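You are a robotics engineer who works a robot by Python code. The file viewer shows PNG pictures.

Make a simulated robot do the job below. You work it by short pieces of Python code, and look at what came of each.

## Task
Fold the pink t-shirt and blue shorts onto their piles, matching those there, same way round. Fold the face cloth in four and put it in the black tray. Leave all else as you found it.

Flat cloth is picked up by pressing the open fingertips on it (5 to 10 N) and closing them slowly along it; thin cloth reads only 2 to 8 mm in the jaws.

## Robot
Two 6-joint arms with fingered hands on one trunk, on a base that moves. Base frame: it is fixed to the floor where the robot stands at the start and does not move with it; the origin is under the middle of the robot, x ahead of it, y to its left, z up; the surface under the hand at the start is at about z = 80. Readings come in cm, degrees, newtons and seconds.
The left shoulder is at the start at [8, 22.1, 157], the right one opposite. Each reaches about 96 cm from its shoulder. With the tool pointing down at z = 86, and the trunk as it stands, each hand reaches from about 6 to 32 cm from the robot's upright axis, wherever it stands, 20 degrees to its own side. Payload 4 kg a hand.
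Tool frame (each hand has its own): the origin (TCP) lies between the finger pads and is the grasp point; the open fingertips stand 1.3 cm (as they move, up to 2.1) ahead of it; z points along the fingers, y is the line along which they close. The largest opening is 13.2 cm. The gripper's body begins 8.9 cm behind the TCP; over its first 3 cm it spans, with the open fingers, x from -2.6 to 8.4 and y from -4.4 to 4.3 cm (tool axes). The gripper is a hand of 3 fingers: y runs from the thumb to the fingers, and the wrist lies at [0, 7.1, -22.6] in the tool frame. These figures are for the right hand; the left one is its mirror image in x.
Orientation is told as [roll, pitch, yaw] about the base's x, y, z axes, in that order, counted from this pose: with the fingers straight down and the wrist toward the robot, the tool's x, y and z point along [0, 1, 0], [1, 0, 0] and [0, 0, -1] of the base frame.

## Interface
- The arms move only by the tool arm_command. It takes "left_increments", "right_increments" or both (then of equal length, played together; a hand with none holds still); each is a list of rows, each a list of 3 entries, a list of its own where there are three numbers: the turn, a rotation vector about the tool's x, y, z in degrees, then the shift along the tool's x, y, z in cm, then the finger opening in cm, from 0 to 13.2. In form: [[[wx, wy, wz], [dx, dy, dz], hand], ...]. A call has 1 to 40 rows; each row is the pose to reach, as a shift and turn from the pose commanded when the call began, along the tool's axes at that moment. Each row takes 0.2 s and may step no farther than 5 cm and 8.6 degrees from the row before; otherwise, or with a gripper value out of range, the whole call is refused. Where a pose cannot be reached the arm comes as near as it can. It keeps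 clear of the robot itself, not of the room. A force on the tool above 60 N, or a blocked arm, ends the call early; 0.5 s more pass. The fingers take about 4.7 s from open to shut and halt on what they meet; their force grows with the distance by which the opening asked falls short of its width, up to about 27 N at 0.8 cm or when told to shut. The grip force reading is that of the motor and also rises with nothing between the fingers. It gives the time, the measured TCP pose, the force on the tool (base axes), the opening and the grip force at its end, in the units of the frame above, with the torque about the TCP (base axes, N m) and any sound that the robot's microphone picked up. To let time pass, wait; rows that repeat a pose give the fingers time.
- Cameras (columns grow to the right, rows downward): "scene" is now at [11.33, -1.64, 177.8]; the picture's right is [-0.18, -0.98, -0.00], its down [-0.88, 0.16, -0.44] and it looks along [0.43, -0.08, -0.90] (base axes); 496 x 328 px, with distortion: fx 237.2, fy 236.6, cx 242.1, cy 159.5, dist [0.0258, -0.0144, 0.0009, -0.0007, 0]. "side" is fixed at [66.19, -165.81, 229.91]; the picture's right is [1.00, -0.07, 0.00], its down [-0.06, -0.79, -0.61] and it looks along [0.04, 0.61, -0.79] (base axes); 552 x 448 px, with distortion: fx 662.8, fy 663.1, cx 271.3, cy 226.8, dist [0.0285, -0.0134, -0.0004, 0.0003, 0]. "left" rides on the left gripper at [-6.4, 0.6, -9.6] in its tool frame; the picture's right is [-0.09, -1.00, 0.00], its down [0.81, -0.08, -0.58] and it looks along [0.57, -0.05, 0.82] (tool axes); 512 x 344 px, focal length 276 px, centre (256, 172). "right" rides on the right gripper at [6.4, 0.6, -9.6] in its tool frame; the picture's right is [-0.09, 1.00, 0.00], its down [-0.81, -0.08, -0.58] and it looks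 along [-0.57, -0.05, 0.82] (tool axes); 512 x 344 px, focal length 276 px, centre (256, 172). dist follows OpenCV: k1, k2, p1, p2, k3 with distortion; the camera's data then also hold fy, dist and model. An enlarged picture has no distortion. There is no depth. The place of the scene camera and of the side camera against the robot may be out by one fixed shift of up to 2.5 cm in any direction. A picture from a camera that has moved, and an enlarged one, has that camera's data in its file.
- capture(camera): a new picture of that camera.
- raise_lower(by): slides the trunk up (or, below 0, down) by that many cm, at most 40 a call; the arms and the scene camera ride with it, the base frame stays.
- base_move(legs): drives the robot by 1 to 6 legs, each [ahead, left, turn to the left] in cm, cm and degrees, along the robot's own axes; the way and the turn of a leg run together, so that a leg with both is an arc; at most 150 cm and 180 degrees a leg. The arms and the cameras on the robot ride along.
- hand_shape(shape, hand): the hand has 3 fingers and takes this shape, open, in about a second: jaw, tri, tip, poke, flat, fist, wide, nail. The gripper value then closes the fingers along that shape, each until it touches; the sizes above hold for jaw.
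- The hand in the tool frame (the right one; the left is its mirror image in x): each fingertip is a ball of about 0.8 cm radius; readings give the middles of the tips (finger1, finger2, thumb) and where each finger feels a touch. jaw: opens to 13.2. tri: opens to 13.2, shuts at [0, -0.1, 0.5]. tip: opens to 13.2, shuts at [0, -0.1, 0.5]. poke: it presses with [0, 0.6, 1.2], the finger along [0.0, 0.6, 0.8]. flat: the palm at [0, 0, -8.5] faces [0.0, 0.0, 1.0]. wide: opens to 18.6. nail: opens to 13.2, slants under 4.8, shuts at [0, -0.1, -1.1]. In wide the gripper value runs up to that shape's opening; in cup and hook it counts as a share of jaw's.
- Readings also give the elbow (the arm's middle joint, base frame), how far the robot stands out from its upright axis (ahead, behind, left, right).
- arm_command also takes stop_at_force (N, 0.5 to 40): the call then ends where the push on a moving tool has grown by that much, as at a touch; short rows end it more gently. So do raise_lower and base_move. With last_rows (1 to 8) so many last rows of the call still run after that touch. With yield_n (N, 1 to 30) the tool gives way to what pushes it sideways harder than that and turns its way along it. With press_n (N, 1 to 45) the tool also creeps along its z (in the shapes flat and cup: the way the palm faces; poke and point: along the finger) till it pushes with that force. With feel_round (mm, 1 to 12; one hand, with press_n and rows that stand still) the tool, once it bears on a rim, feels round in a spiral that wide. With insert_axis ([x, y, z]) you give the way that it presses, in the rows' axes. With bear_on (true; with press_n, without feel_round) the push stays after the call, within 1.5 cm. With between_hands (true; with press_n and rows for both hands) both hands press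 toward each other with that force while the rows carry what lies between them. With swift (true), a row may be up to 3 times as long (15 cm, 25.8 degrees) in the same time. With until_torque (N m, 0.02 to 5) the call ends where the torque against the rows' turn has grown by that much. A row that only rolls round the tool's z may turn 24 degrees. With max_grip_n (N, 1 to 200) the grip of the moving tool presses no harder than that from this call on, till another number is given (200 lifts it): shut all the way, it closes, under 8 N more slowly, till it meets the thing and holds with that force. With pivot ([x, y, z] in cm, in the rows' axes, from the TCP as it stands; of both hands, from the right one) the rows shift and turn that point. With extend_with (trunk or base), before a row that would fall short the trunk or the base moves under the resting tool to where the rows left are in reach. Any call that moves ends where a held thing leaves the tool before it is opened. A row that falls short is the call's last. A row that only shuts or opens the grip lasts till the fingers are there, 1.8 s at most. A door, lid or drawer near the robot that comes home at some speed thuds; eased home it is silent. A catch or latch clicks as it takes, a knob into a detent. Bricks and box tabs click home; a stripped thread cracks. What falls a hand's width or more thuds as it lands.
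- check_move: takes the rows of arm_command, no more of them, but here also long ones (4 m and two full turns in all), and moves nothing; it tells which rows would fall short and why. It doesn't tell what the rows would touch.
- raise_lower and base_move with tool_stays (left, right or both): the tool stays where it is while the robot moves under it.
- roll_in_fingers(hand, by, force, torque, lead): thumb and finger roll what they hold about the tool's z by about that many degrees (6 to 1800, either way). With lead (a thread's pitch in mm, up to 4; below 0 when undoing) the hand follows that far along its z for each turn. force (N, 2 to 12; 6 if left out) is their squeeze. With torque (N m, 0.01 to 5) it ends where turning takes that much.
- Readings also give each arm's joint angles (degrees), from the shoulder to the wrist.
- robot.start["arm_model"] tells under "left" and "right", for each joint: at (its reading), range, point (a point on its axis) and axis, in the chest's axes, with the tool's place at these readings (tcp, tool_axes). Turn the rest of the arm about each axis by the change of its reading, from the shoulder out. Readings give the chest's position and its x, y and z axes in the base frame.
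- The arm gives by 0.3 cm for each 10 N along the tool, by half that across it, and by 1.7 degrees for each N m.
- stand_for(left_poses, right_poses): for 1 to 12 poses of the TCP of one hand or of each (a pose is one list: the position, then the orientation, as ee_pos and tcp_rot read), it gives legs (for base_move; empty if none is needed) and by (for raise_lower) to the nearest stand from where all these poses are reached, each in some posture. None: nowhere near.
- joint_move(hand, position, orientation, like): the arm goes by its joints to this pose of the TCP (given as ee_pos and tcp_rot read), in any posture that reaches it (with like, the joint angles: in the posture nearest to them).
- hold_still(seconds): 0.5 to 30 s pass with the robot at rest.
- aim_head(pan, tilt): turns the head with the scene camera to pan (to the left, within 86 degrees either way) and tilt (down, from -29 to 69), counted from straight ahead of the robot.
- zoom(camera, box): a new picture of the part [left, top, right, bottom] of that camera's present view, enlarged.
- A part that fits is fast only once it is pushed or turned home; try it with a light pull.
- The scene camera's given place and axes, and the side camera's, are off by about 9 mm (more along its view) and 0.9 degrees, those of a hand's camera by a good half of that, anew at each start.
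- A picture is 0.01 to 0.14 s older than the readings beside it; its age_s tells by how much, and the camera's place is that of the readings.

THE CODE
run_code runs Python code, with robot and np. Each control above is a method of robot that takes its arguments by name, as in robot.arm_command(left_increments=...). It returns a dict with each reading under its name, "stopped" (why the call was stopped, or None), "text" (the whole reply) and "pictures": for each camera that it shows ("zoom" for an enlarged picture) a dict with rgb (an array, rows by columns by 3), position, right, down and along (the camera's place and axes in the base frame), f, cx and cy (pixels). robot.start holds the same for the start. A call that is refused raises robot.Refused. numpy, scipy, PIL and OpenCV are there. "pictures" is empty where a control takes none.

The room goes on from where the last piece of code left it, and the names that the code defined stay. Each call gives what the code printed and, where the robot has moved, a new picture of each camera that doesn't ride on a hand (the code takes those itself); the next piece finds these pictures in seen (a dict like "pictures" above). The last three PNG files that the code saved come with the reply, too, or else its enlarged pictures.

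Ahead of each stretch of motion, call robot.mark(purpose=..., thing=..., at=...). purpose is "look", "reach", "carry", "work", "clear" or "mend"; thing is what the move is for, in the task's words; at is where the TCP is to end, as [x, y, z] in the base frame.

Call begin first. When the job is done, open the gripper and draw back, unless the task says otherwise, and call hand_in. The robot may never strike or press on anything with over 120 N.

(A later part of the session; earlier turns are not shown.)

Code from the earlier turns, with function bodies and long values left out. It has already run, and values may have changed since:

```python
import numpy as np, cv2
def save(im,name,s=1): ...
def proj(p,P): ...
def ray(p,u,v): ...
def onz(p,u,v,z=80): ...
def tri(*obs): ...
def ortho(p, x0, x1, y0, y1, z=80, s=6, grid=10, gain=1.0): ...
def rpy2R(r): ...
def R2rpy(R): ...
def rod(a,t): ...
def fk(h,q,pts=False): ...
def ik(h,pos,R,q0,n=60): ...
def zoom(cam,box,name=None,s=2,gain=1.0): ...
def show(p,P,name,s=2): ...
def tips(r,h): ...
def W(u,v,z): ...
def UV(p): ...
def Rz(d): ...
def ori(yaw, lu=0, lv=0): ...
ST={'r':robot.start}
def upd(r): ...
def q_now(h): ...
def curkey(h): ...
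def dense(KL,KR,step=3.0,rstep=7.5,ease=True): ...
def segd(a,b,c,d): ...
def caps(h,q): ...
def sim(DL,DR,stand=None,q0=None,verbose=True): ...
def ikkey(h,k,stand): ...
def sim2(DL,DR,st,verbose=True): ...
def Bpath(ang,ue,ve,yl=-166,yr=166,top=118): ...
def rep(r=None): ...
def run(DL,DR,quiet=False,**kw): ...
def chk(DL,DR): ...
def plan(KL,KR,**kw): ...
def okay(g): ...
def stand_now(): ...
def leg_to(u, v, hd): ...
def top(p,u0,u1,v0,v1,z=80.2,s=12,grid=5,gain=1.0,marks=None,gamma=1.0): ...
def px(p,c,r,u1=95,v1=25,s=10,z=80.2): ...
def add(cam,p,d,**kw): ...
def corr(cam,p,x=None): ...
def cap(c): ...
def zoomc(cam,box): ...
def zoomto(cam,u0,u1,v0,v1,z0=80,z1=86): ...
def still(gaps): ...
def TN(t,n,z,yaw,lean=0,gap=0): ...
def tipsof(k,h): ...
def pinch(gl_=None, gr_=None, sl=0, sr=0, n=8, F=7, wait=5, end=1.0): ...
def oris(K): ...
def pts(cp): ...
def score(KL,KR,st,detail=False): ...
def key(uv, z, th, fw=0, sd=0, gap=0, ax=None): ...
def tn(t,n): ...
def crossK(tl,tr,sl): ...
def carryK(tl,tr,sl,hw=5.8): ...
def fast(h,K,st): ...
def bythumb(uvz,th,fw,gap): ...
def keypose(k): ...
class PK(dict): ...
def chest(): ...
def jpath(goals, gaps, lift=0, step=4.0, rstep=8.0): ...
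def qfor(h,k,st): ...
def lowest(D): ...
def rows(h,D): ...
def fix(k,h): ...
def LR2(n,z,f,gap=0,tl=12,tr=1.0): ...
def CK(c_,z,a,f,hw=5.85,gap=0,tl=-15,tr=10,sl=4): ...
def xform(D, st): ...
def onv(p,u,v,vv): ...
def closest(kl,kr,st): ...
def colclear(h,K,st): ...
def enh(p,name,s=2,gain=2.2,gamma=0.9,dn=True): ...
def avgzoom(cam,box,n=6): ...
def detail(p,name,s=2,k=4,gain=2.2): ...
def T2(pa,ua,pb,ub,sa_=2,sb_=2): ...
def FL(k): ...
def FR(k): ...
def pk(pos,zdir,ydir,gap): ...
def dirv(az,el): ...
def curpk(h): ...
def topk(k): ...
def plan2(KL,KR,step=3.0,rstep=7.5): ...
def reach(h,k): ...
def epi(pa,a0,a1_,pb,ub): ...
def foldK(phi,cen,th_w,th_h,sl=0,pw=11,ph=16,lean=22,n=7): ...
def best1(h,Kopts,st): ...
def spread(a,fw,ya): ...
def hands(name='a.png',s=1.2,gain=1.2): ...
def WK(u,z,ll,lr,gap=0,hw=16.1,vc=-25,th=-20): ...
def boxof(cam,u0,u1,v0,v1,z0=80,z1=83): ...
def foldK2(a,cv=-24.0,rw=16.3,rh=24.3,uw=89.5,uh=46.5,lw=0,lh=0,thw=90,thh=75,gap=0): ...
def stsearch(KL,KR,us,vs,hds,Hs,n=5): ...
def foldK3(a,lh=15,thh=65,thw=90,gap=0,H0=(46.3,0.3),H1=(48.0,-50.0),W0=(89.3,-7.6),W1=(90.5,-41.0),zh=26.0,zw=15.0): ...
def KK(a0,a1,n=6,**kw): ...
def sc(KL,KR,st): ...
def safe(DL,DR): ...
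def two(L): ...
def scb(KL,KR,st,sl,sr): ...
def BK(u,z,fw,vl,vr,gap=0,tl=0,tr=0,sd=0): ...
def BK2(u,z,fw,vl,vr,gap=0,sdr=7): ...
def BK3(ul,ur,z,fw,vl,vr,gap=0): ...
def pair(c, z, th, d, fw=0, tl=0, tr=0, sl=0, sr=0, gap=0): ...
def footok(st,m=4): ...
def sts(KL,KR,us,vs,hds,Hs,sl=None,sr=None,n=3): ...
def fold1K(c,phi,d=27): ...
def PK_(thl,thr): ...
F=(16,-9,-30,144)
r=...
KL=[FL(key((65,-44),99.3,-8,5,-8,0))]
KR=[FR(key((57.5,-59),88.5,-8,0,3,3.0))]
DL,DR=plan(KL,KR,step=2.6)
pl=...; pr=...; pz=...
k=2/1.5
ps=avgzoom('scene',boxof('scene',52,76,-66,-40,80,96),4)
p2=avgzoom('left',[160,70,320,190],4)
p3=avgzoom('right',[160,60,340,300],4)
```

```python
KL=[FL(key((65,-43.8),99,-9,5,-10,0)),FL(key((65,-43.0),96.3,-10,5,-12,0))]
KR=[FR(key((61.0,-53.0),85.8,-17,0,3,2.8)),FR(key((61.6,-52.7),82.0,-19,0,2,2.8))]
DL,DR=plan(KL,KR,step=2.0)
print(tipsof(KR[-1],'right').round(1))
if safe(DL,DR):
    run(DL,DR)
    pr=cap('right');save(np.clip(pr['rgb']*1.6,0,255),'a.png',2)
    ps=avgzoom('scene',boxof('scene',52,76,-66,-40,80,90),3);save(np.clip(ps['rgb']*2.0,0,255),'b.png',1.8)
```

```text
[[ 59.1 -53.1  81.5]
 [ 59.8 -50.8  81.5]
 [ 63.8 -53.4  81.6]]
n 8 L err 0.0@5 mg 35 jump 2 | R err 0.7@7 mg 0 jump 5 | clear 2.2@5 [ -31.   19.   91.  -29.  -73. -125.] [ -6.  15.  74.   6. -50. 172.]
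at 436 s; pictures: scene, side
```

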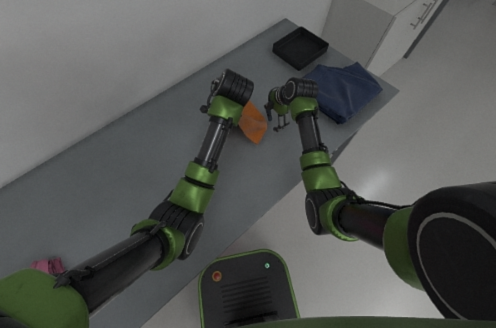

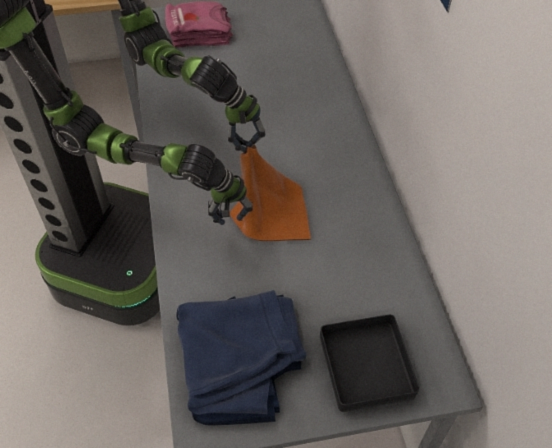

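```python
KR=[FR(key((61.0,-52.8),85.8,-10,0,4,2.8)),FR(key((61.7,-52.4),82.0,-11,0,3,2.8))]
DL,DR=plan(KL,KR,step=2.0)
print(tipsof(KR[-1],'right').round(1))
if safe(DL,DR):
    run(DL,DR)
    pr=cap('right');save(np.clip(pr['rgb']*1.6,0,255),'a.png',2)
    ps=avgzoom('scene',boxof('scene',52,76,-66,-40,80,90),3);save(np.clip(ps['rgb']*2.0,0,255),'b.png',1.8)
```

```text
[[ 59.2 -53.1  81.4]
 [ 59.7 -50.8  81.6]
 [ 63.9 -52.8  81.6]]
n 8 L err 0.0@5 mg 35 jump 2 | R err 0.0@7 mg 11 jump 3 | clear 3.0@5 [ -31.   19.   91.  -29.  -73. -125.] [ -5.  15.  74.  15. -51. 161.]
t 437.9 stopped: None
  left [  65.   -43.    96.3 -189.8    2.5  -12.7] gap 0.7 grip 26.8 F [-0.5, -0.7, -0.1] q [ -31.   18.   92.  -29.  -74. -124.]
  right [  61.6  -52.4   82.  -190.8    0.4    3.1] gap 2.75 grip 0.1 F [-0.1, 0.4, 1.7] q [ -5.  15.  75.  15. -52. 162.]
at 438 s; pictures: scene, side, a.png, b.png
```

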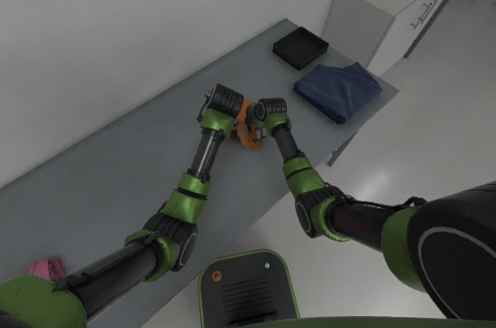

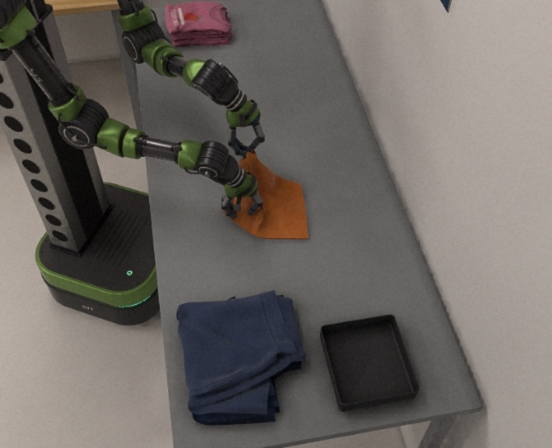

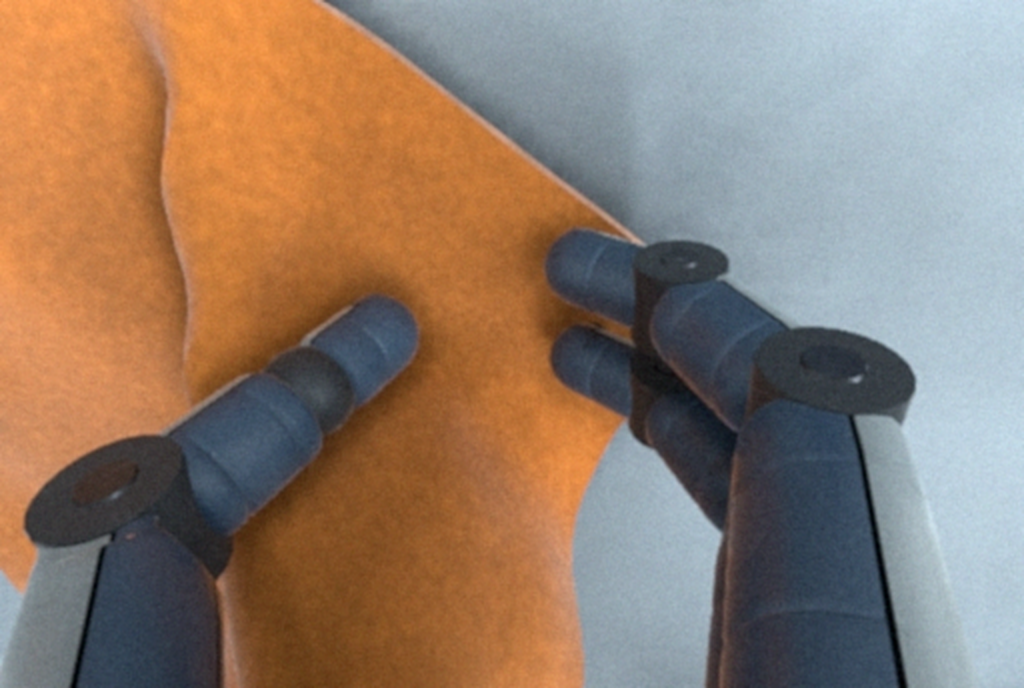

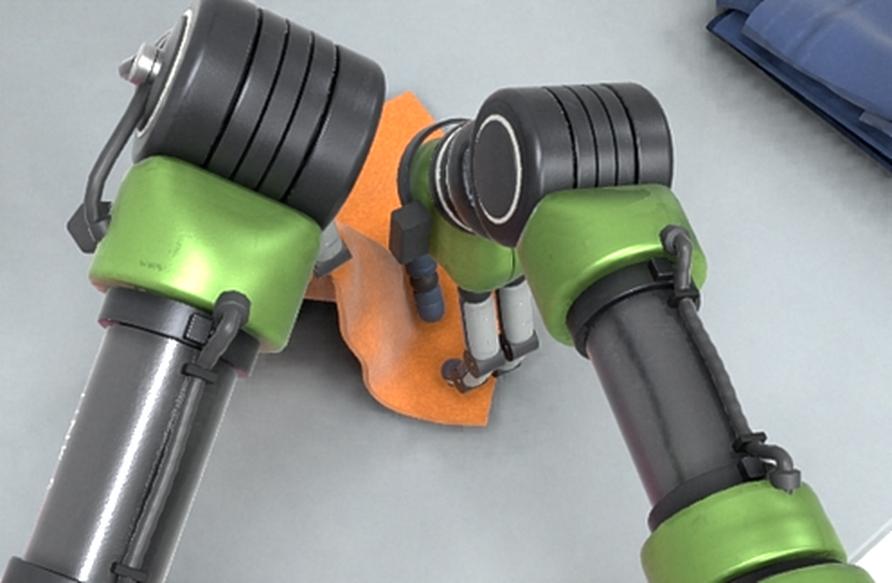

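```python
pr=cap('right')
save(top(pr,52,68,-60,-44,z=80.5,s=44,gain=1.5,grid=1,marks=tipsof(curkey('right'),'right')),'b.png')
print(UV(onz(ps,487/1.8,425/1.8,80.5)))
```

```text
[ 56.9 -50.3  80.5]
at 438 s; pictures: b.png
```

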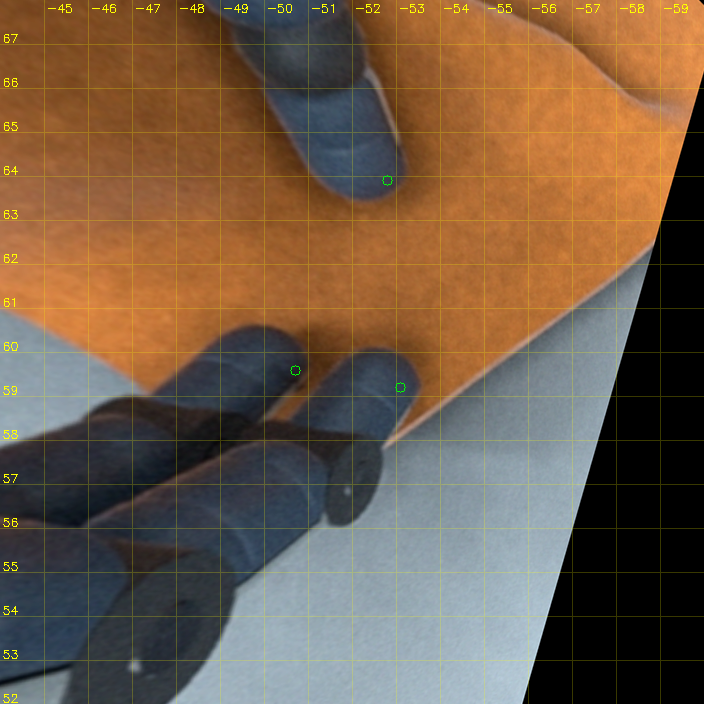

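```python
KR=[FR(key((60.75,-51.4),82.1,-11,0,3,2.6))]
DL,DR=plan(None,KR,step=1.0)
if safe(DL,DR):
    run(DL,DR,quiet=True)
    pr=cap('right');save(top(pr,52,68,-60,-44,z=80.5,s=40,gain=1.5,grid=1,marks=tipsof(curkey('right'),'right')),'b.png')
    robot.mark(purpose='work',thing='face cloth, pinch the second corner',at=W(60.7,-51.4,81.4).tolist())
    r=pinch(None,2.75,0,0,n=7,F=7,wait=5,end=0.6)
    pr=cap('right');save(np.clip(pr['rgb']*1.6,0,255),'a.png',2)
    print([l for l in ST['r']['text'].split('\n') if 'touch' in l or 'fingertips' in l])
```

```text
n 4 L err 0.0@0 mg 99 jump 0 | R err 0.0@0 mg 10 jump 1 | clear 3.1@3 [ -31.   18.   92.  -29.  -74. -124.] [ -6.  13.  77.  14. -52. 162.]
t 443.8 stopped: None
  left [  65.   -42.9   96.3 -189.7    2.5  -12.7] gap 0.7 grip 26.7 F [-0.9, -0.7, 0.3] q [ -31.   18.   92.  -28.  -74. -124.]
  right [  60.8  -51.4   81.4 -191.4    0.8    2.7] gap 0.45 grip 26.9 F [-0.4, 0.8, 6.1] q [ -6.  13.  76.  14. -51. 163.]
['left_fingertips: [[-1.24, 0.02, 0.16], [1.21, 0.8, 0.35], [-0.02, -0.42, -0.07]]', 'right_fingertips: [[1.16, 0.41, 0.24], [-1.21, 0.25, 0.17], [0.0, -0.24, -0.07]]']
at 444 s; pictures: scene, side, b.png, a.png
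```

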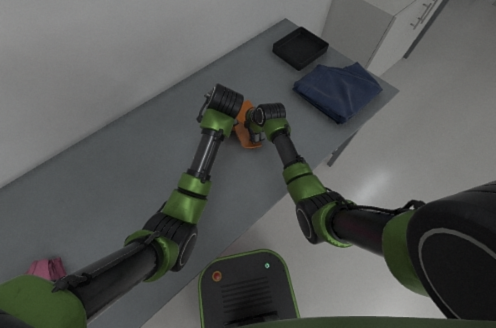

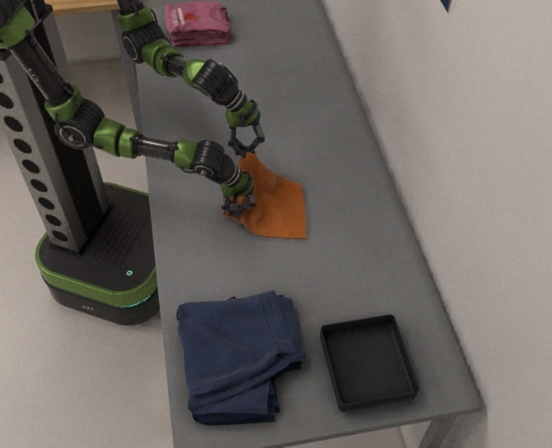

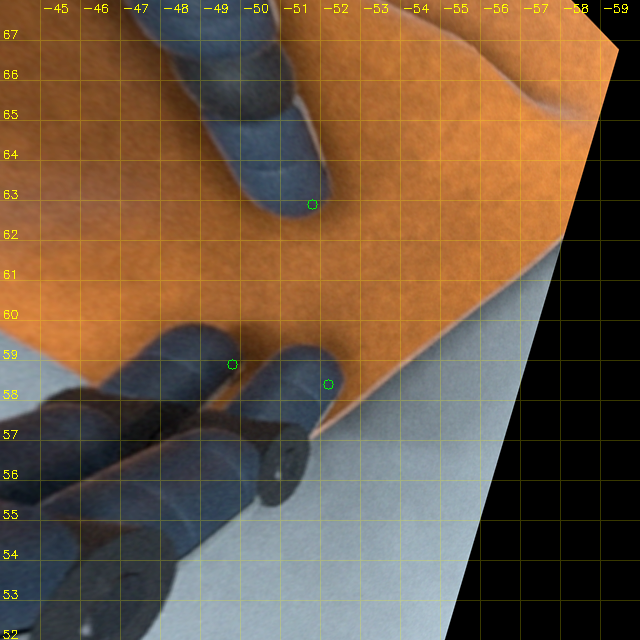

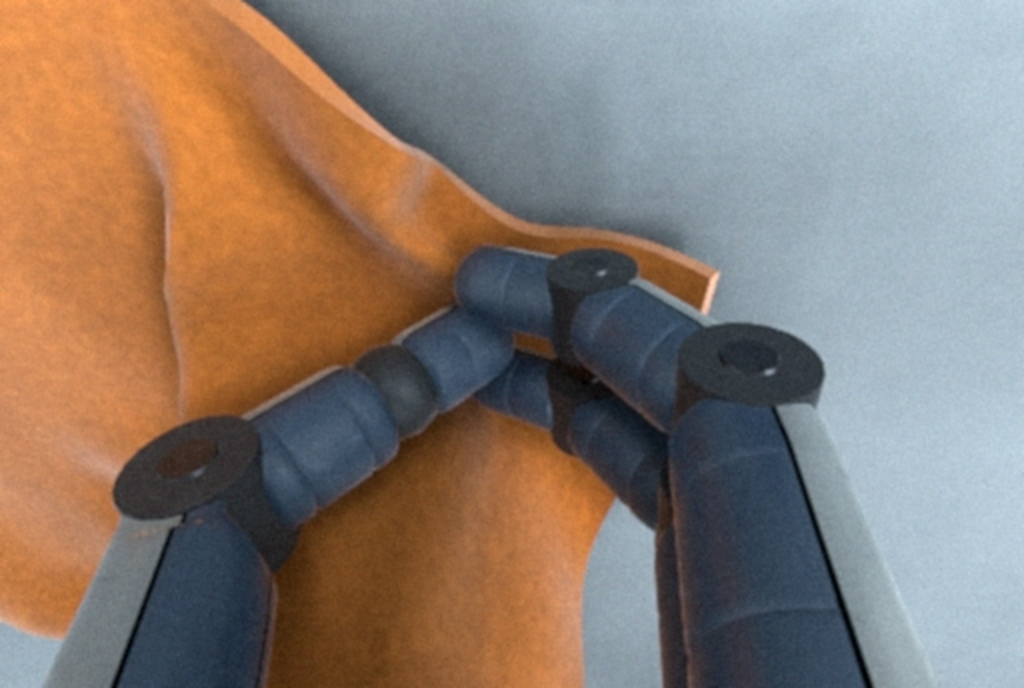

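```python
KR=[FR(key((60.3,-52.2),85.5,-10,0,3,0))]
DL,DR=plan(None,KR,step=1.5)
if safe(DL,DR):
    robot.mark(purpose='work',thing='face cloth, lift by two corners',at=W(60.3,-52.2,85.5).tolist())
    run(DL,DR)
    pr=cap('right');save(np.clip(pr['rgb']*1.6,0,255),'a.png',2)
    ps=avgzoom('scene',boxof('scene',52,76,-66,-40,80,90),3);save(np.clip(ps['rgb']*2.0,0,255),'b.png',1.8)
    pz=avgzoom('side',boxof('side',52,76,-66,-42,80,90),3);save(np.clip(pz['rgb']*1.7,0,255),'c.png',1.8)
    print([l for l in ST['r']['text'].split('\n') if 'touch' in l or 'fingertips' in l])
```

```text
n 5 L err 0.0@0 mg 99 jump 0 | R err 0.0@1 mg 9 jump 2 | clear 3.3@0 [ -31.   18.   92.  -28.  -74. -124.] [ -4.  13.  83.  15. -58. 162.]
t 445.5 stopped: stopped in row 4 (right hand): the held thing left the tool; the commanded pose is now the measured one
  left [  65.   -43.    96.3 -189.8    2.5  -12.7] gap 0.7 grip 26.6 F [-0.8, -1.1, 0.1] q [ -31.   18.   92.  -29.  -74. -124.]
  right [  60.3  -52.1   84.5 -190.1    0.4    3.1] gap 0.0 grip 7.5 F [0.1, 0.7, 0.4] q [ -5.  12.  82.  15. -57. 162.]
['left_fingertips: [[-1.24, 0.02, 0.16], [1.21, 0.8, 0.35], [-0.02, -0.42, -0.07]]', 'right_fingertips: [[1.24, 0.5, 0.53], [-1.27, 0.31, 0.53], [0.06, -0.52, 0.3]]']
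at 446 s; pictures: scene, side, a.png, b.png, c.png
```

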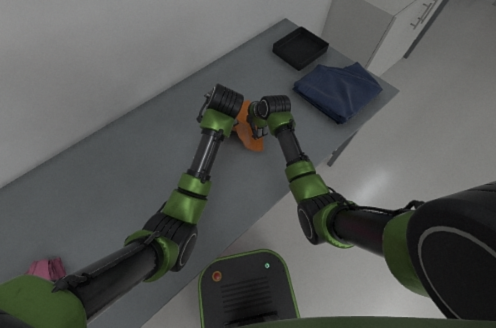

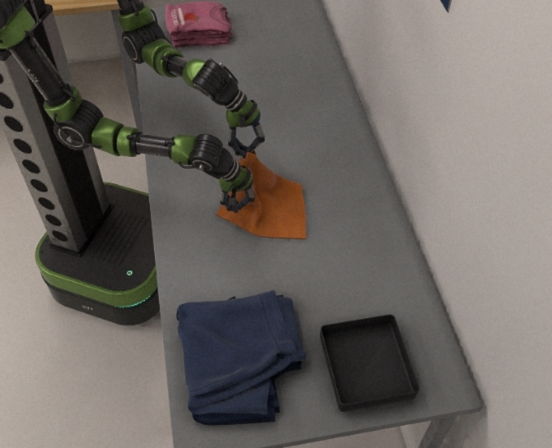

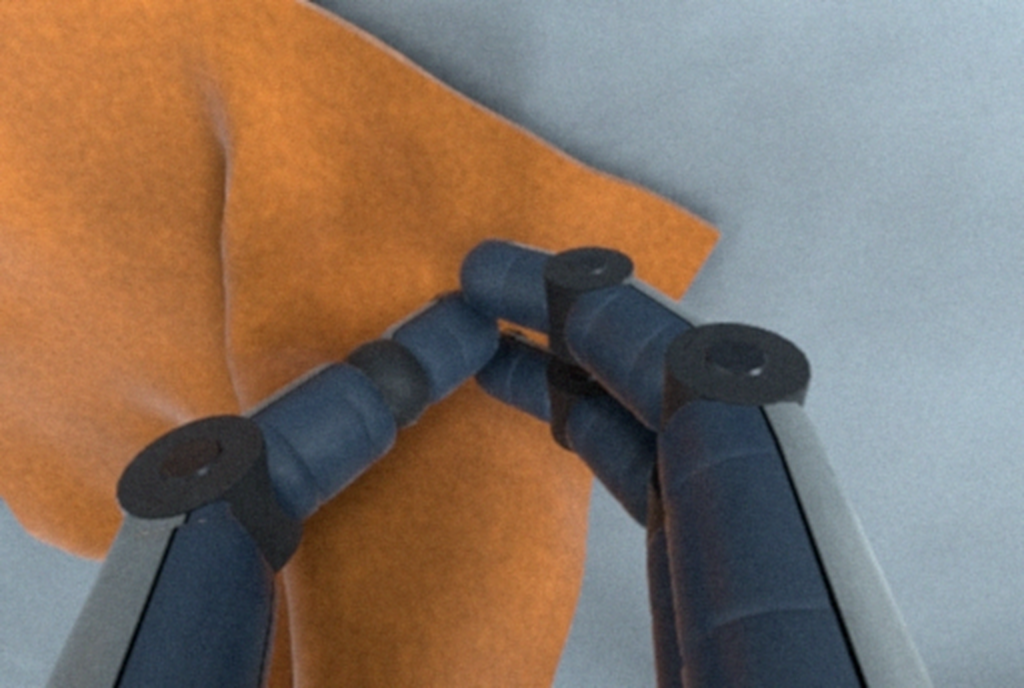

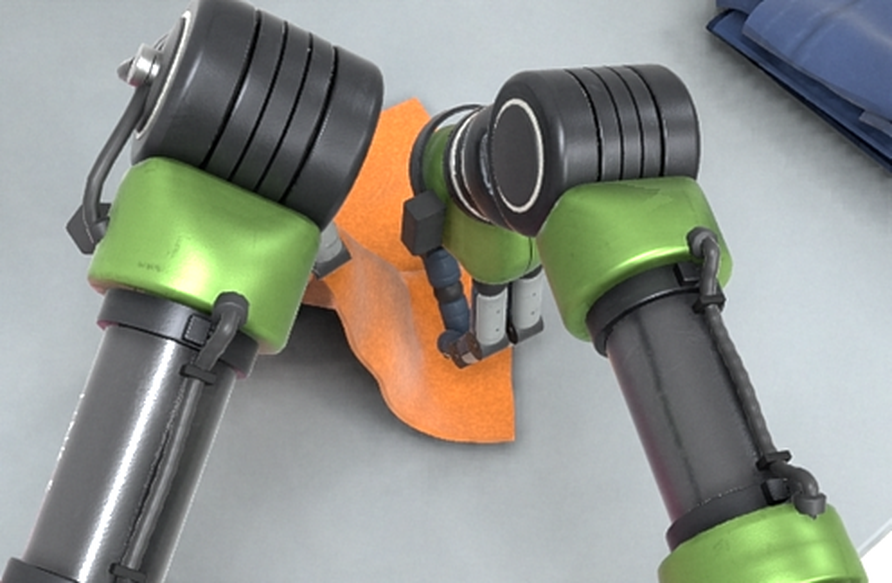

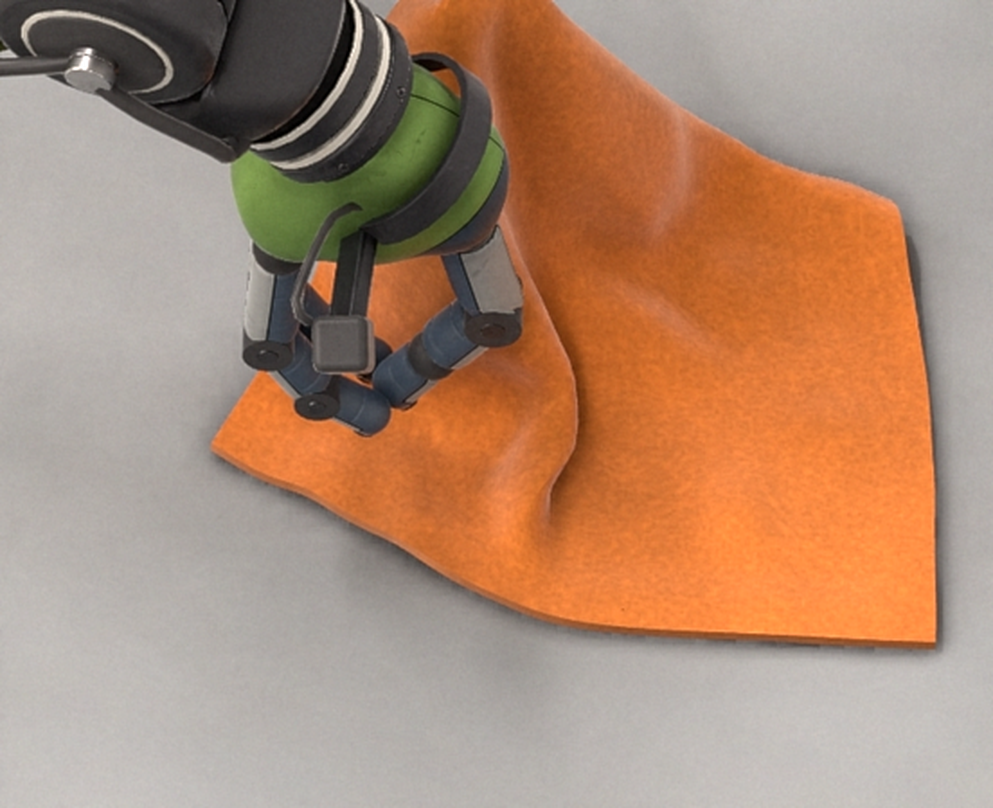

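```python
pl=cap('left');pr=cap('right')
p2=avgzoom('left',[120,60,320,220],4);save(np.clip(p2['rgb']*1.4,0,255),'a.png',2)
save(np.hstack([top(pl,50,70,-60,-40,z=80.5,s=32,gain=1.4,grid=2),top(pr,50,70,-60,-40,z=80.5,s=32,gain=1.5,grid=2)]),'b.png')
pz=avgzoom('side',boxof('side',50,70,-60,-40,80,84),3)
save(np.hstack([top(pz,50,70,-60,-40,z=80.5,s=32,gain=1.7,grid=2),top(ps,50,70,-60,-40,z=80.5,s=32,gain=2,grid=2)]),'c.png')
print(UV(pl['position']),UV(pr['position']),UV(ps['position']))
```

```text
[ 64.6 -35.7 103.4] [ 58.  -58.9  93.9] [ 26.9 -14.6 164.8]
at 446 s; pictures: a.png, b.png, c.png
```

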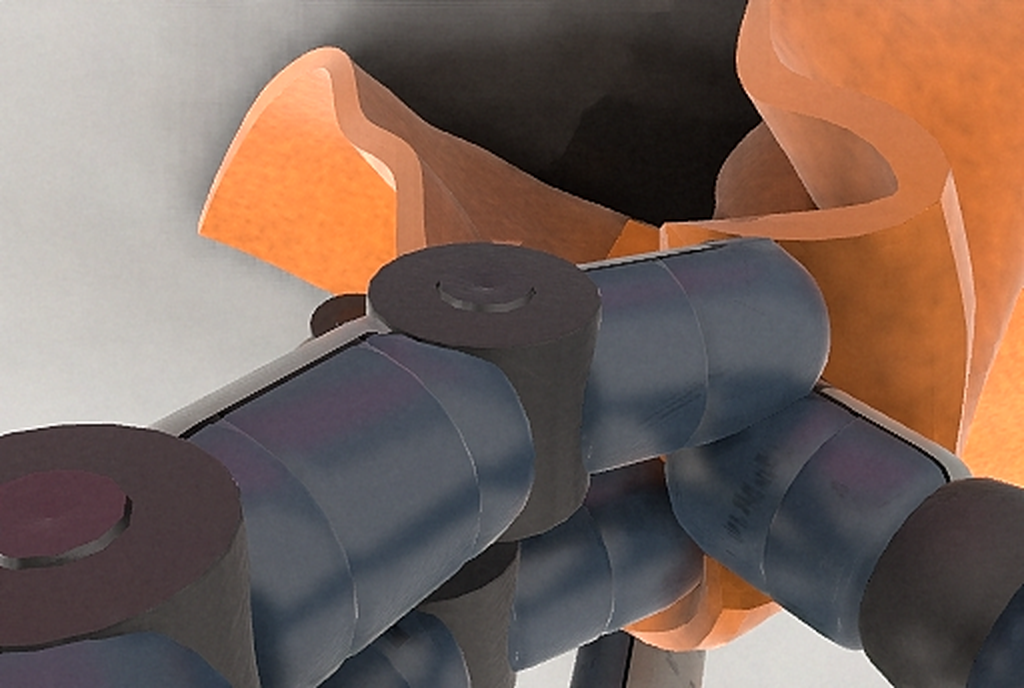

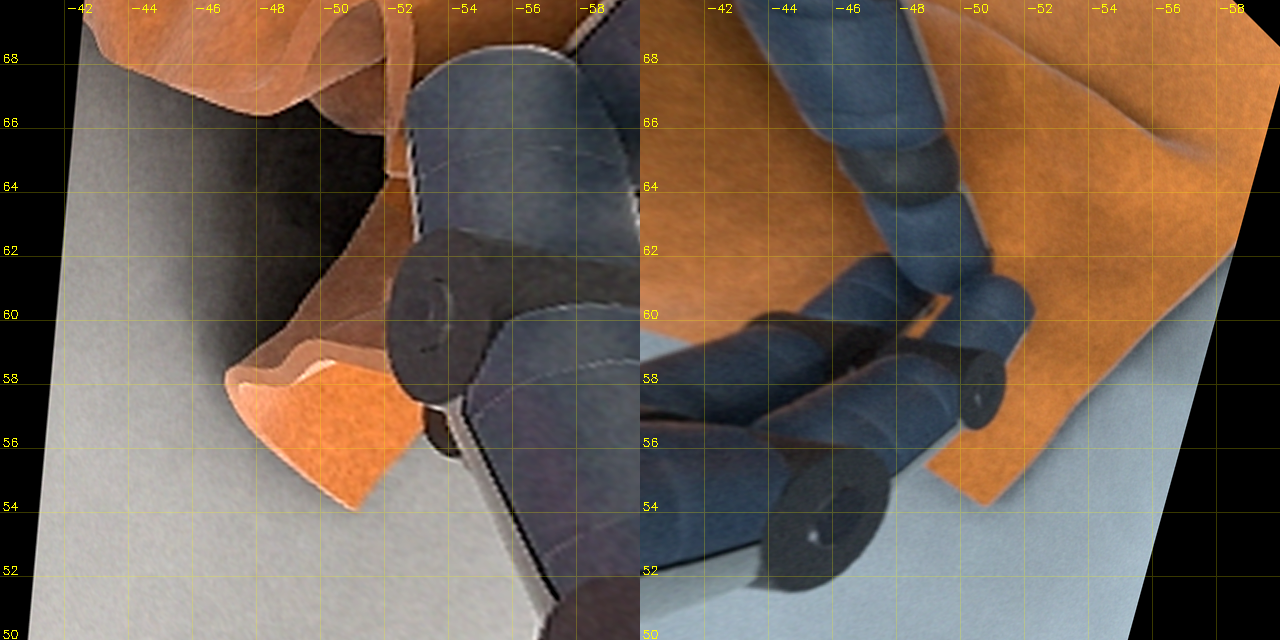

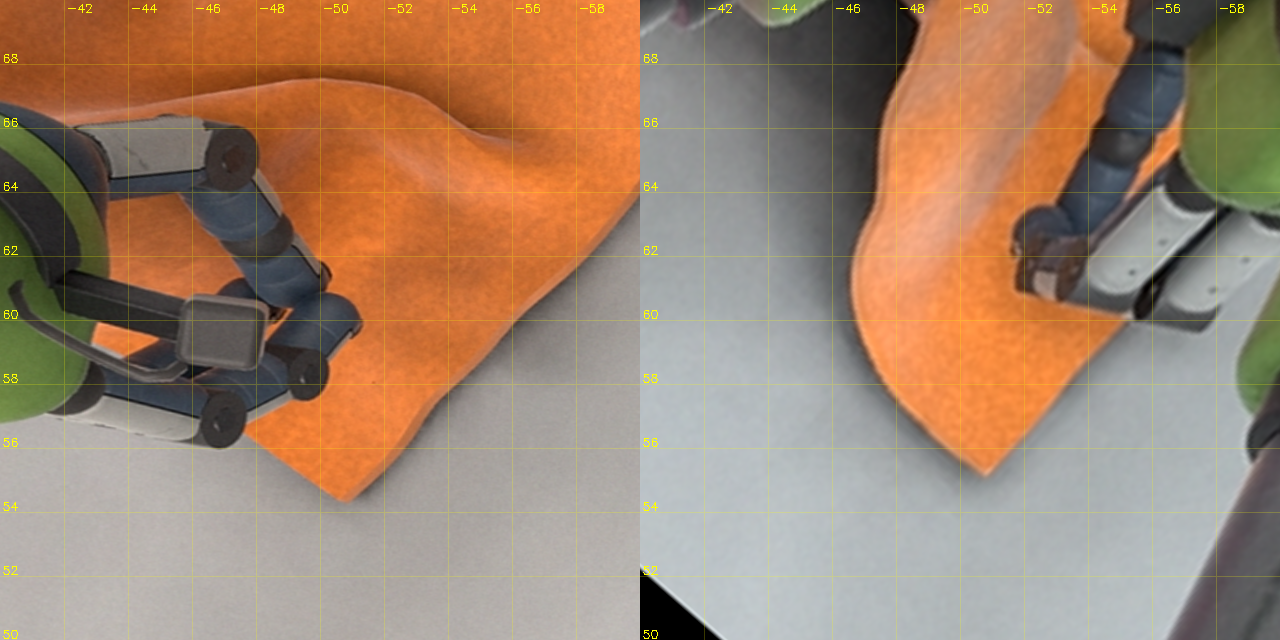

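```python
KL=[FL(key((66.5,-39.5),92.5,-16,4,-6,0)),FL(key((70.0,-34.3),85.0,-28,4,0,0))]
KR=[FR(key((57.5,-53.3),87,-10,0,3,2.2)),FR(key((56,-53.5),88,-10,0,2,4.8))]
DL,DR=plan(KL,KR,step=1.8)
if safe(DL,DR):
    robot.mark(purpose='mend',thing='face cloth, flatten it for a new pinch',at=W(70,-34.3,85).tolist())
    run(DL,DR)
    pl,pr=hands('a.png',1.5,1.3)
    pz=avgzoom('side',boxof('side',50,90,-72,-28,80,86),3);save(np.clip(pz['rgb']*1.7,0,255),'c.png',1.8)
    save(top(pr,48,72,-64,-38,z=80.5,s=30,gain=1.5,grid=2),'b.png')
```

```text
n 11 L err 0.0@2 mg 22 jump 3 | R err 0.0@2 mg 11 jump 3 | clear 3.6@0 [ -21.   13.   81.  -20.  -54. -150.] [ -1.   8.  94.  15. -64. 159.]
t 448.4 stopped: None
  left [  70.   -34.3   85.  -207.9    3.4   -1.9] gap 0.7 grip 27.1 F [-0.6, -0.4, 0.6] q [ -21.   12.   82.  -20.  -55. -150.]
  right [  56.   -53.5   88.  -190.1    0.2    2.1] gap 4.7 grip 0.0 F [0.5, 1.0, 0.6] q [ -1.   7.  94.  15. -65. 160.]
at 448 s; pictures: scene, side, a.png, c.png, b.png
```

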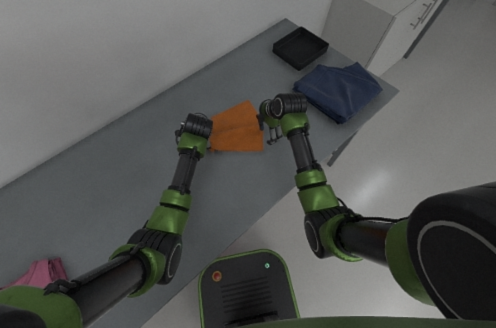

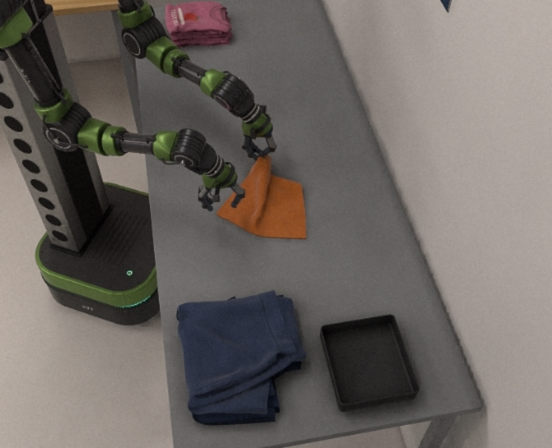

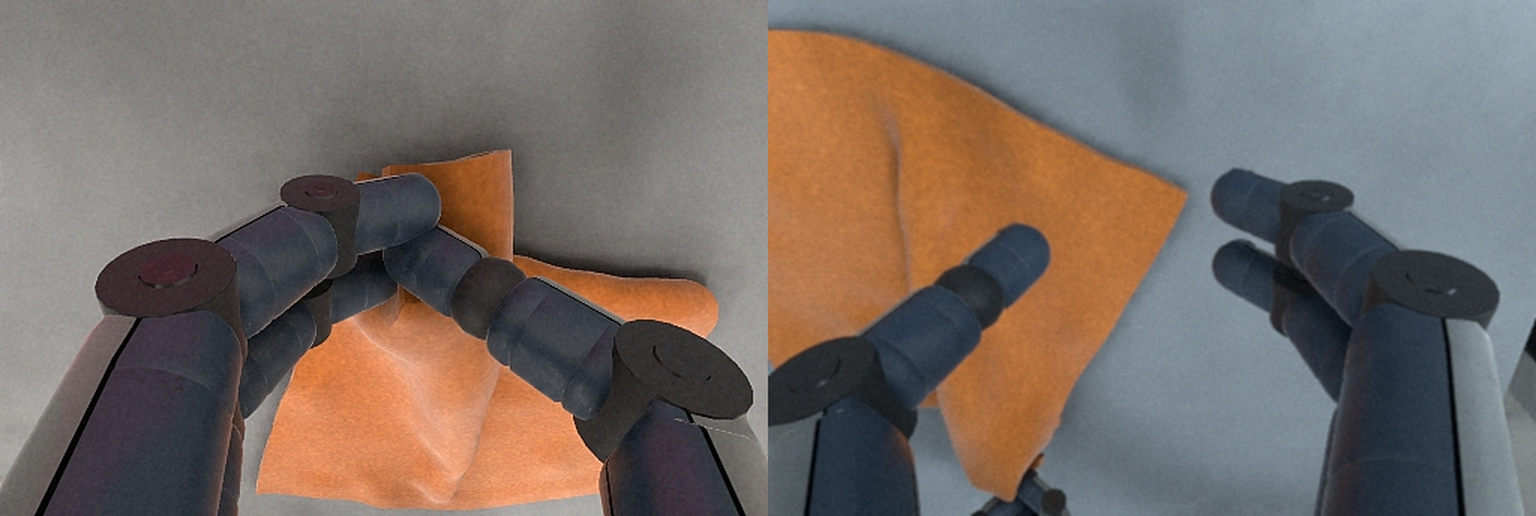

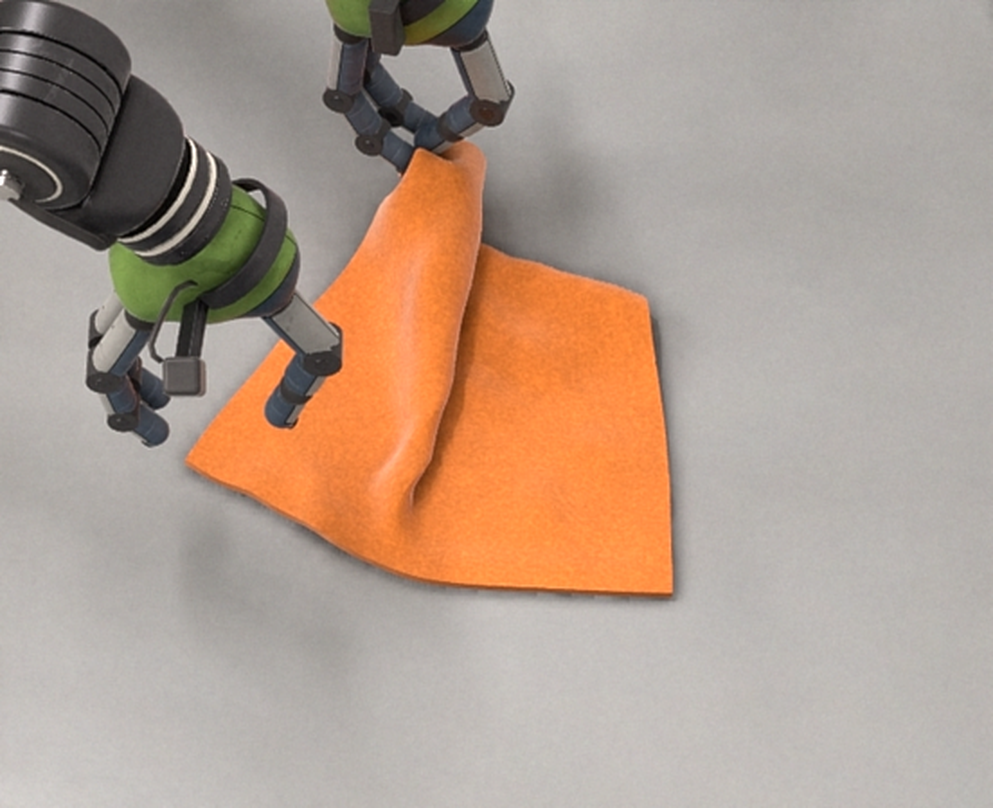

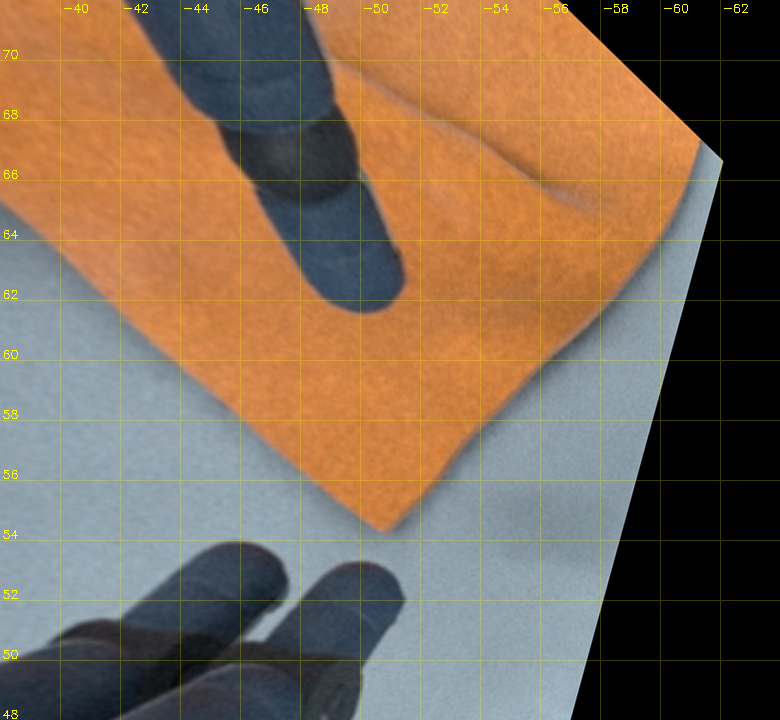

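```python
KR=[FR(key((58.8,-51.6),84.5,-10,1,2,4.8)),FR(key((59.4,-51.1),82.1,-10,1.5,1,4.8))]
DL,DR=plan(None,KR,step=2.0)
print(tipsof(KR[-1],'right').round(1))
if safe(DL,DR):
    robot.mark(purpose='mend',thing='face cloth, pinch the second corner again',at=W(59.4,-51.1,81.5).tolist())
    run(DL,DR)
    pr=cap('right');save(np.clip(pr['rgb']*1.6,0,255),'b.png',1.6)
    r=pinch(None,4.8,0,0,n=12,F=8,wait=6,end=0.6)
    pr=cap('right');save(np.clip(pr['rgb']*1.6,0,255),'a.png',2)
    pz=avgzoom('side',boxof('side',52,72,-62,-42,80,86),3);save(np.clip(pz['rgb']*1.7,0,255),'c.png',1.6)
    print([l for l in ST['r']['text'].split('\n') if 'touch' in l or 'fingertips' in l])
```

```text
[[ 56.  -51.7  81.5]
 [ 56.4 -49.3  81.5]
 [ 62.6 -51.7  81.7]]
n 6 L err 0.0@0 mg 99 jump 0 | R err 0.0@0 mg 11 jump 3 | clear 7.2@5 [ -21.   12.   82.  -20.  -55. -150.] [ -6.  10.  81.  13. -51. 161.]
t 450.0 stopped: None
  left [  70.   -34.3   85.  -207.9    3.4   -1.9] gap 0.7 grip 27.1 F [-0.5, -0.7, 0.4] q [ -21.   12.   82.  -20.  -55. -150.]
  right [  59.4  -51.1   82.2 -190.1    1.8    0.3] gap 4.74 grip 0.0 F [0.1, 0.3, 1.0] q [ -6.   9.  82.  13. -51. 162.]
t 456.8 stopped: None
  left [  70.   -34.3   85.  -207.9    3.4   -1.9] gap 0.7 grip 26.9 F [-0.8, 0.4, 1.0] q [ -21.   12.   82.  -20.  -55. -150.]
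  right [  59.5  -51.1   81.4 -190.1    1.9    0.4] gap 1.18 grip 26.9 F [-2.3, 0.2, 8.5] q [ -6.   9.  80.  13. -50. 161.]
['left_fingertips: [[-1.24, 0.02, 0.16], [1.17, 0.78, 0.36], [-0.06, -0.29, -0.12]]', 'right_fingertips: [[1.22, 0.63, 0.24], [-1.23, 0.91, 0.33], [-0.05, -0.67, 0.07]]']
at 457 s; pictures: scene, side, b.png, a.png, c.png
```

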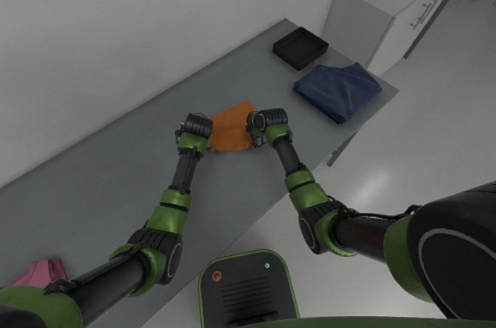

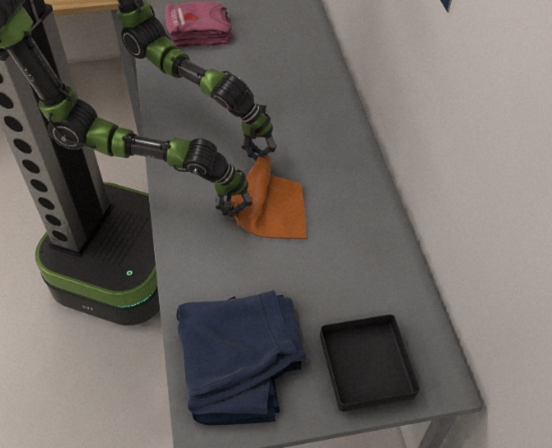

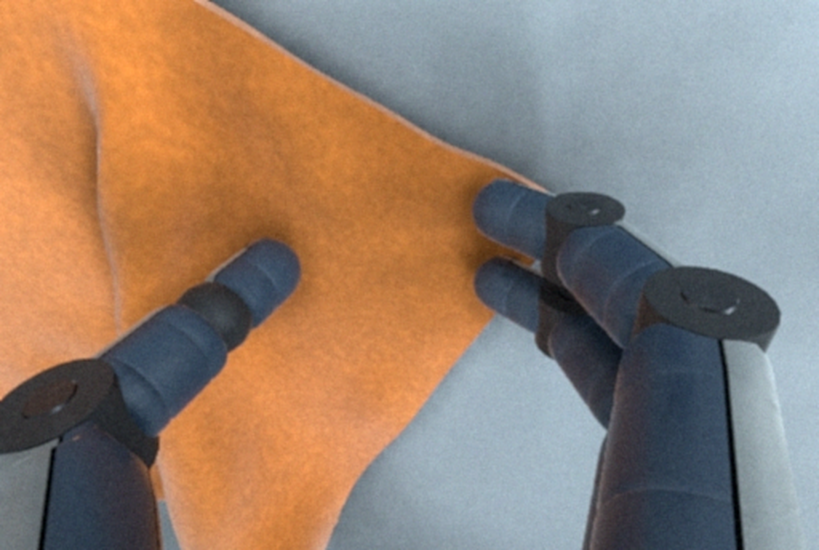

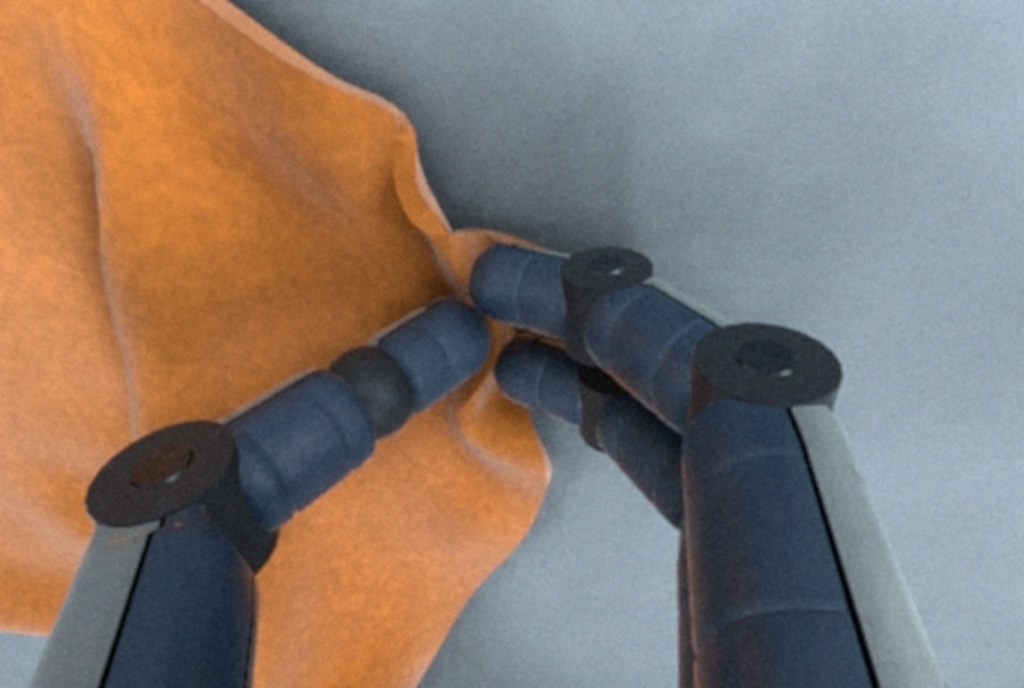

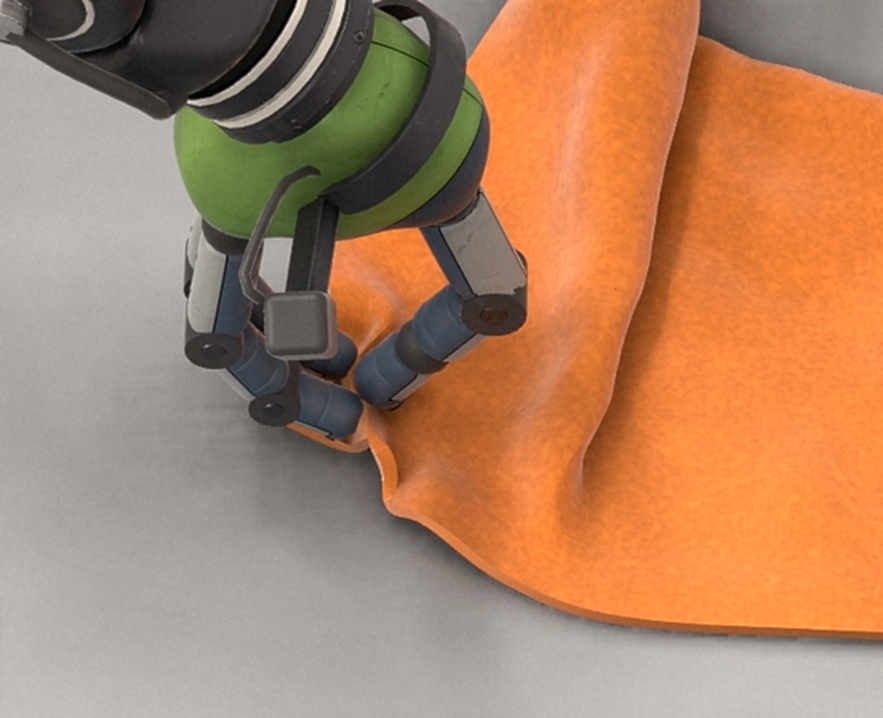

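```python
PHI=-30;e=np.array([np.cos(np.radians(PHI)),np.sin(np.radians(PHI))]);n_=np.array([-e[1],e[0]]);C0=np.array((61,-46.))
K=[pair(C0+e*x,z,PHI,d,fw,3,tr) for x,z,fw,d,tr in ((0.5,90,3,20.0,22),(-1,100,8,20.5,26),(-5,112,14,21,30))]
KL=[FL(k[0]) for k in K];KR=[FR(k[1]) for k in K];print(np.round(KL,1),np.round(KR,1))
DL,DR=plan(KL,KR,step=2.0)
if safe(DL,DR):
    robot.mark(purpose='work',thing='face cloth, lift it open by two corners',at=W(*KL[-1][:3]).tolist())
    run(DL,DR)
    pl,pr=hands('a.png',1.5,1.3)
    pz=zoomc('side',boxof('side',46,72,-60,-30,80,114));save(np.clip(pz['rgb']*1.7,0,255),'c.png',2)
    ps=zoomc('scene',boxof('scene',46,72,-60,-28,80,114));save(np.clip(ps['rgb']*2,0,255),'b.png',2)
```

```text
[[  66.4  -37.6   90.  -207.     2.6   -1.5    0. ]
 [  65.3  -36.6  100.  -207.     6.9   -4.     0. ]
 [  61.9  -34.4  112.  -207.    12.1   -7.     0. ]] [[  56.4  -54.9   90.  -188.     2.6   -1.5    0. ]
 [  55.   -54.4  100.  -184.     6.9   -4.     0. ]
 [  51.4  -52.6  112.  -180.    12.1   -7.     0. ]]
n 19 L err 0.0@1 mg 16 jump 4 | R err 0.0@18 mg 12 jump 3 | clear 6.8@2 [ -33.   15.  123.  -28.  -91. -156.] [  2.   9. 133.  21. -93. 155.]
t 461.9 stopped: None
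  left [  61.9  -34.5  111.9 -206.9   12.    -6.9] gap 0.7 grip 27.1 F [-0.1, -0.3, -0.1] q [ -33.   15.  124.  -28.  -91. -156.]
  right [  51.4  -52.7  111.7 -179.8   11.9   -6.8] gap 0.61 grip 26.9 F [0.4, -0.1, -0.4] q [  2.   9. 133.  21. -93. 155.]
at 465 s; pictures: scene, side, a.png, c.png, b.png
```

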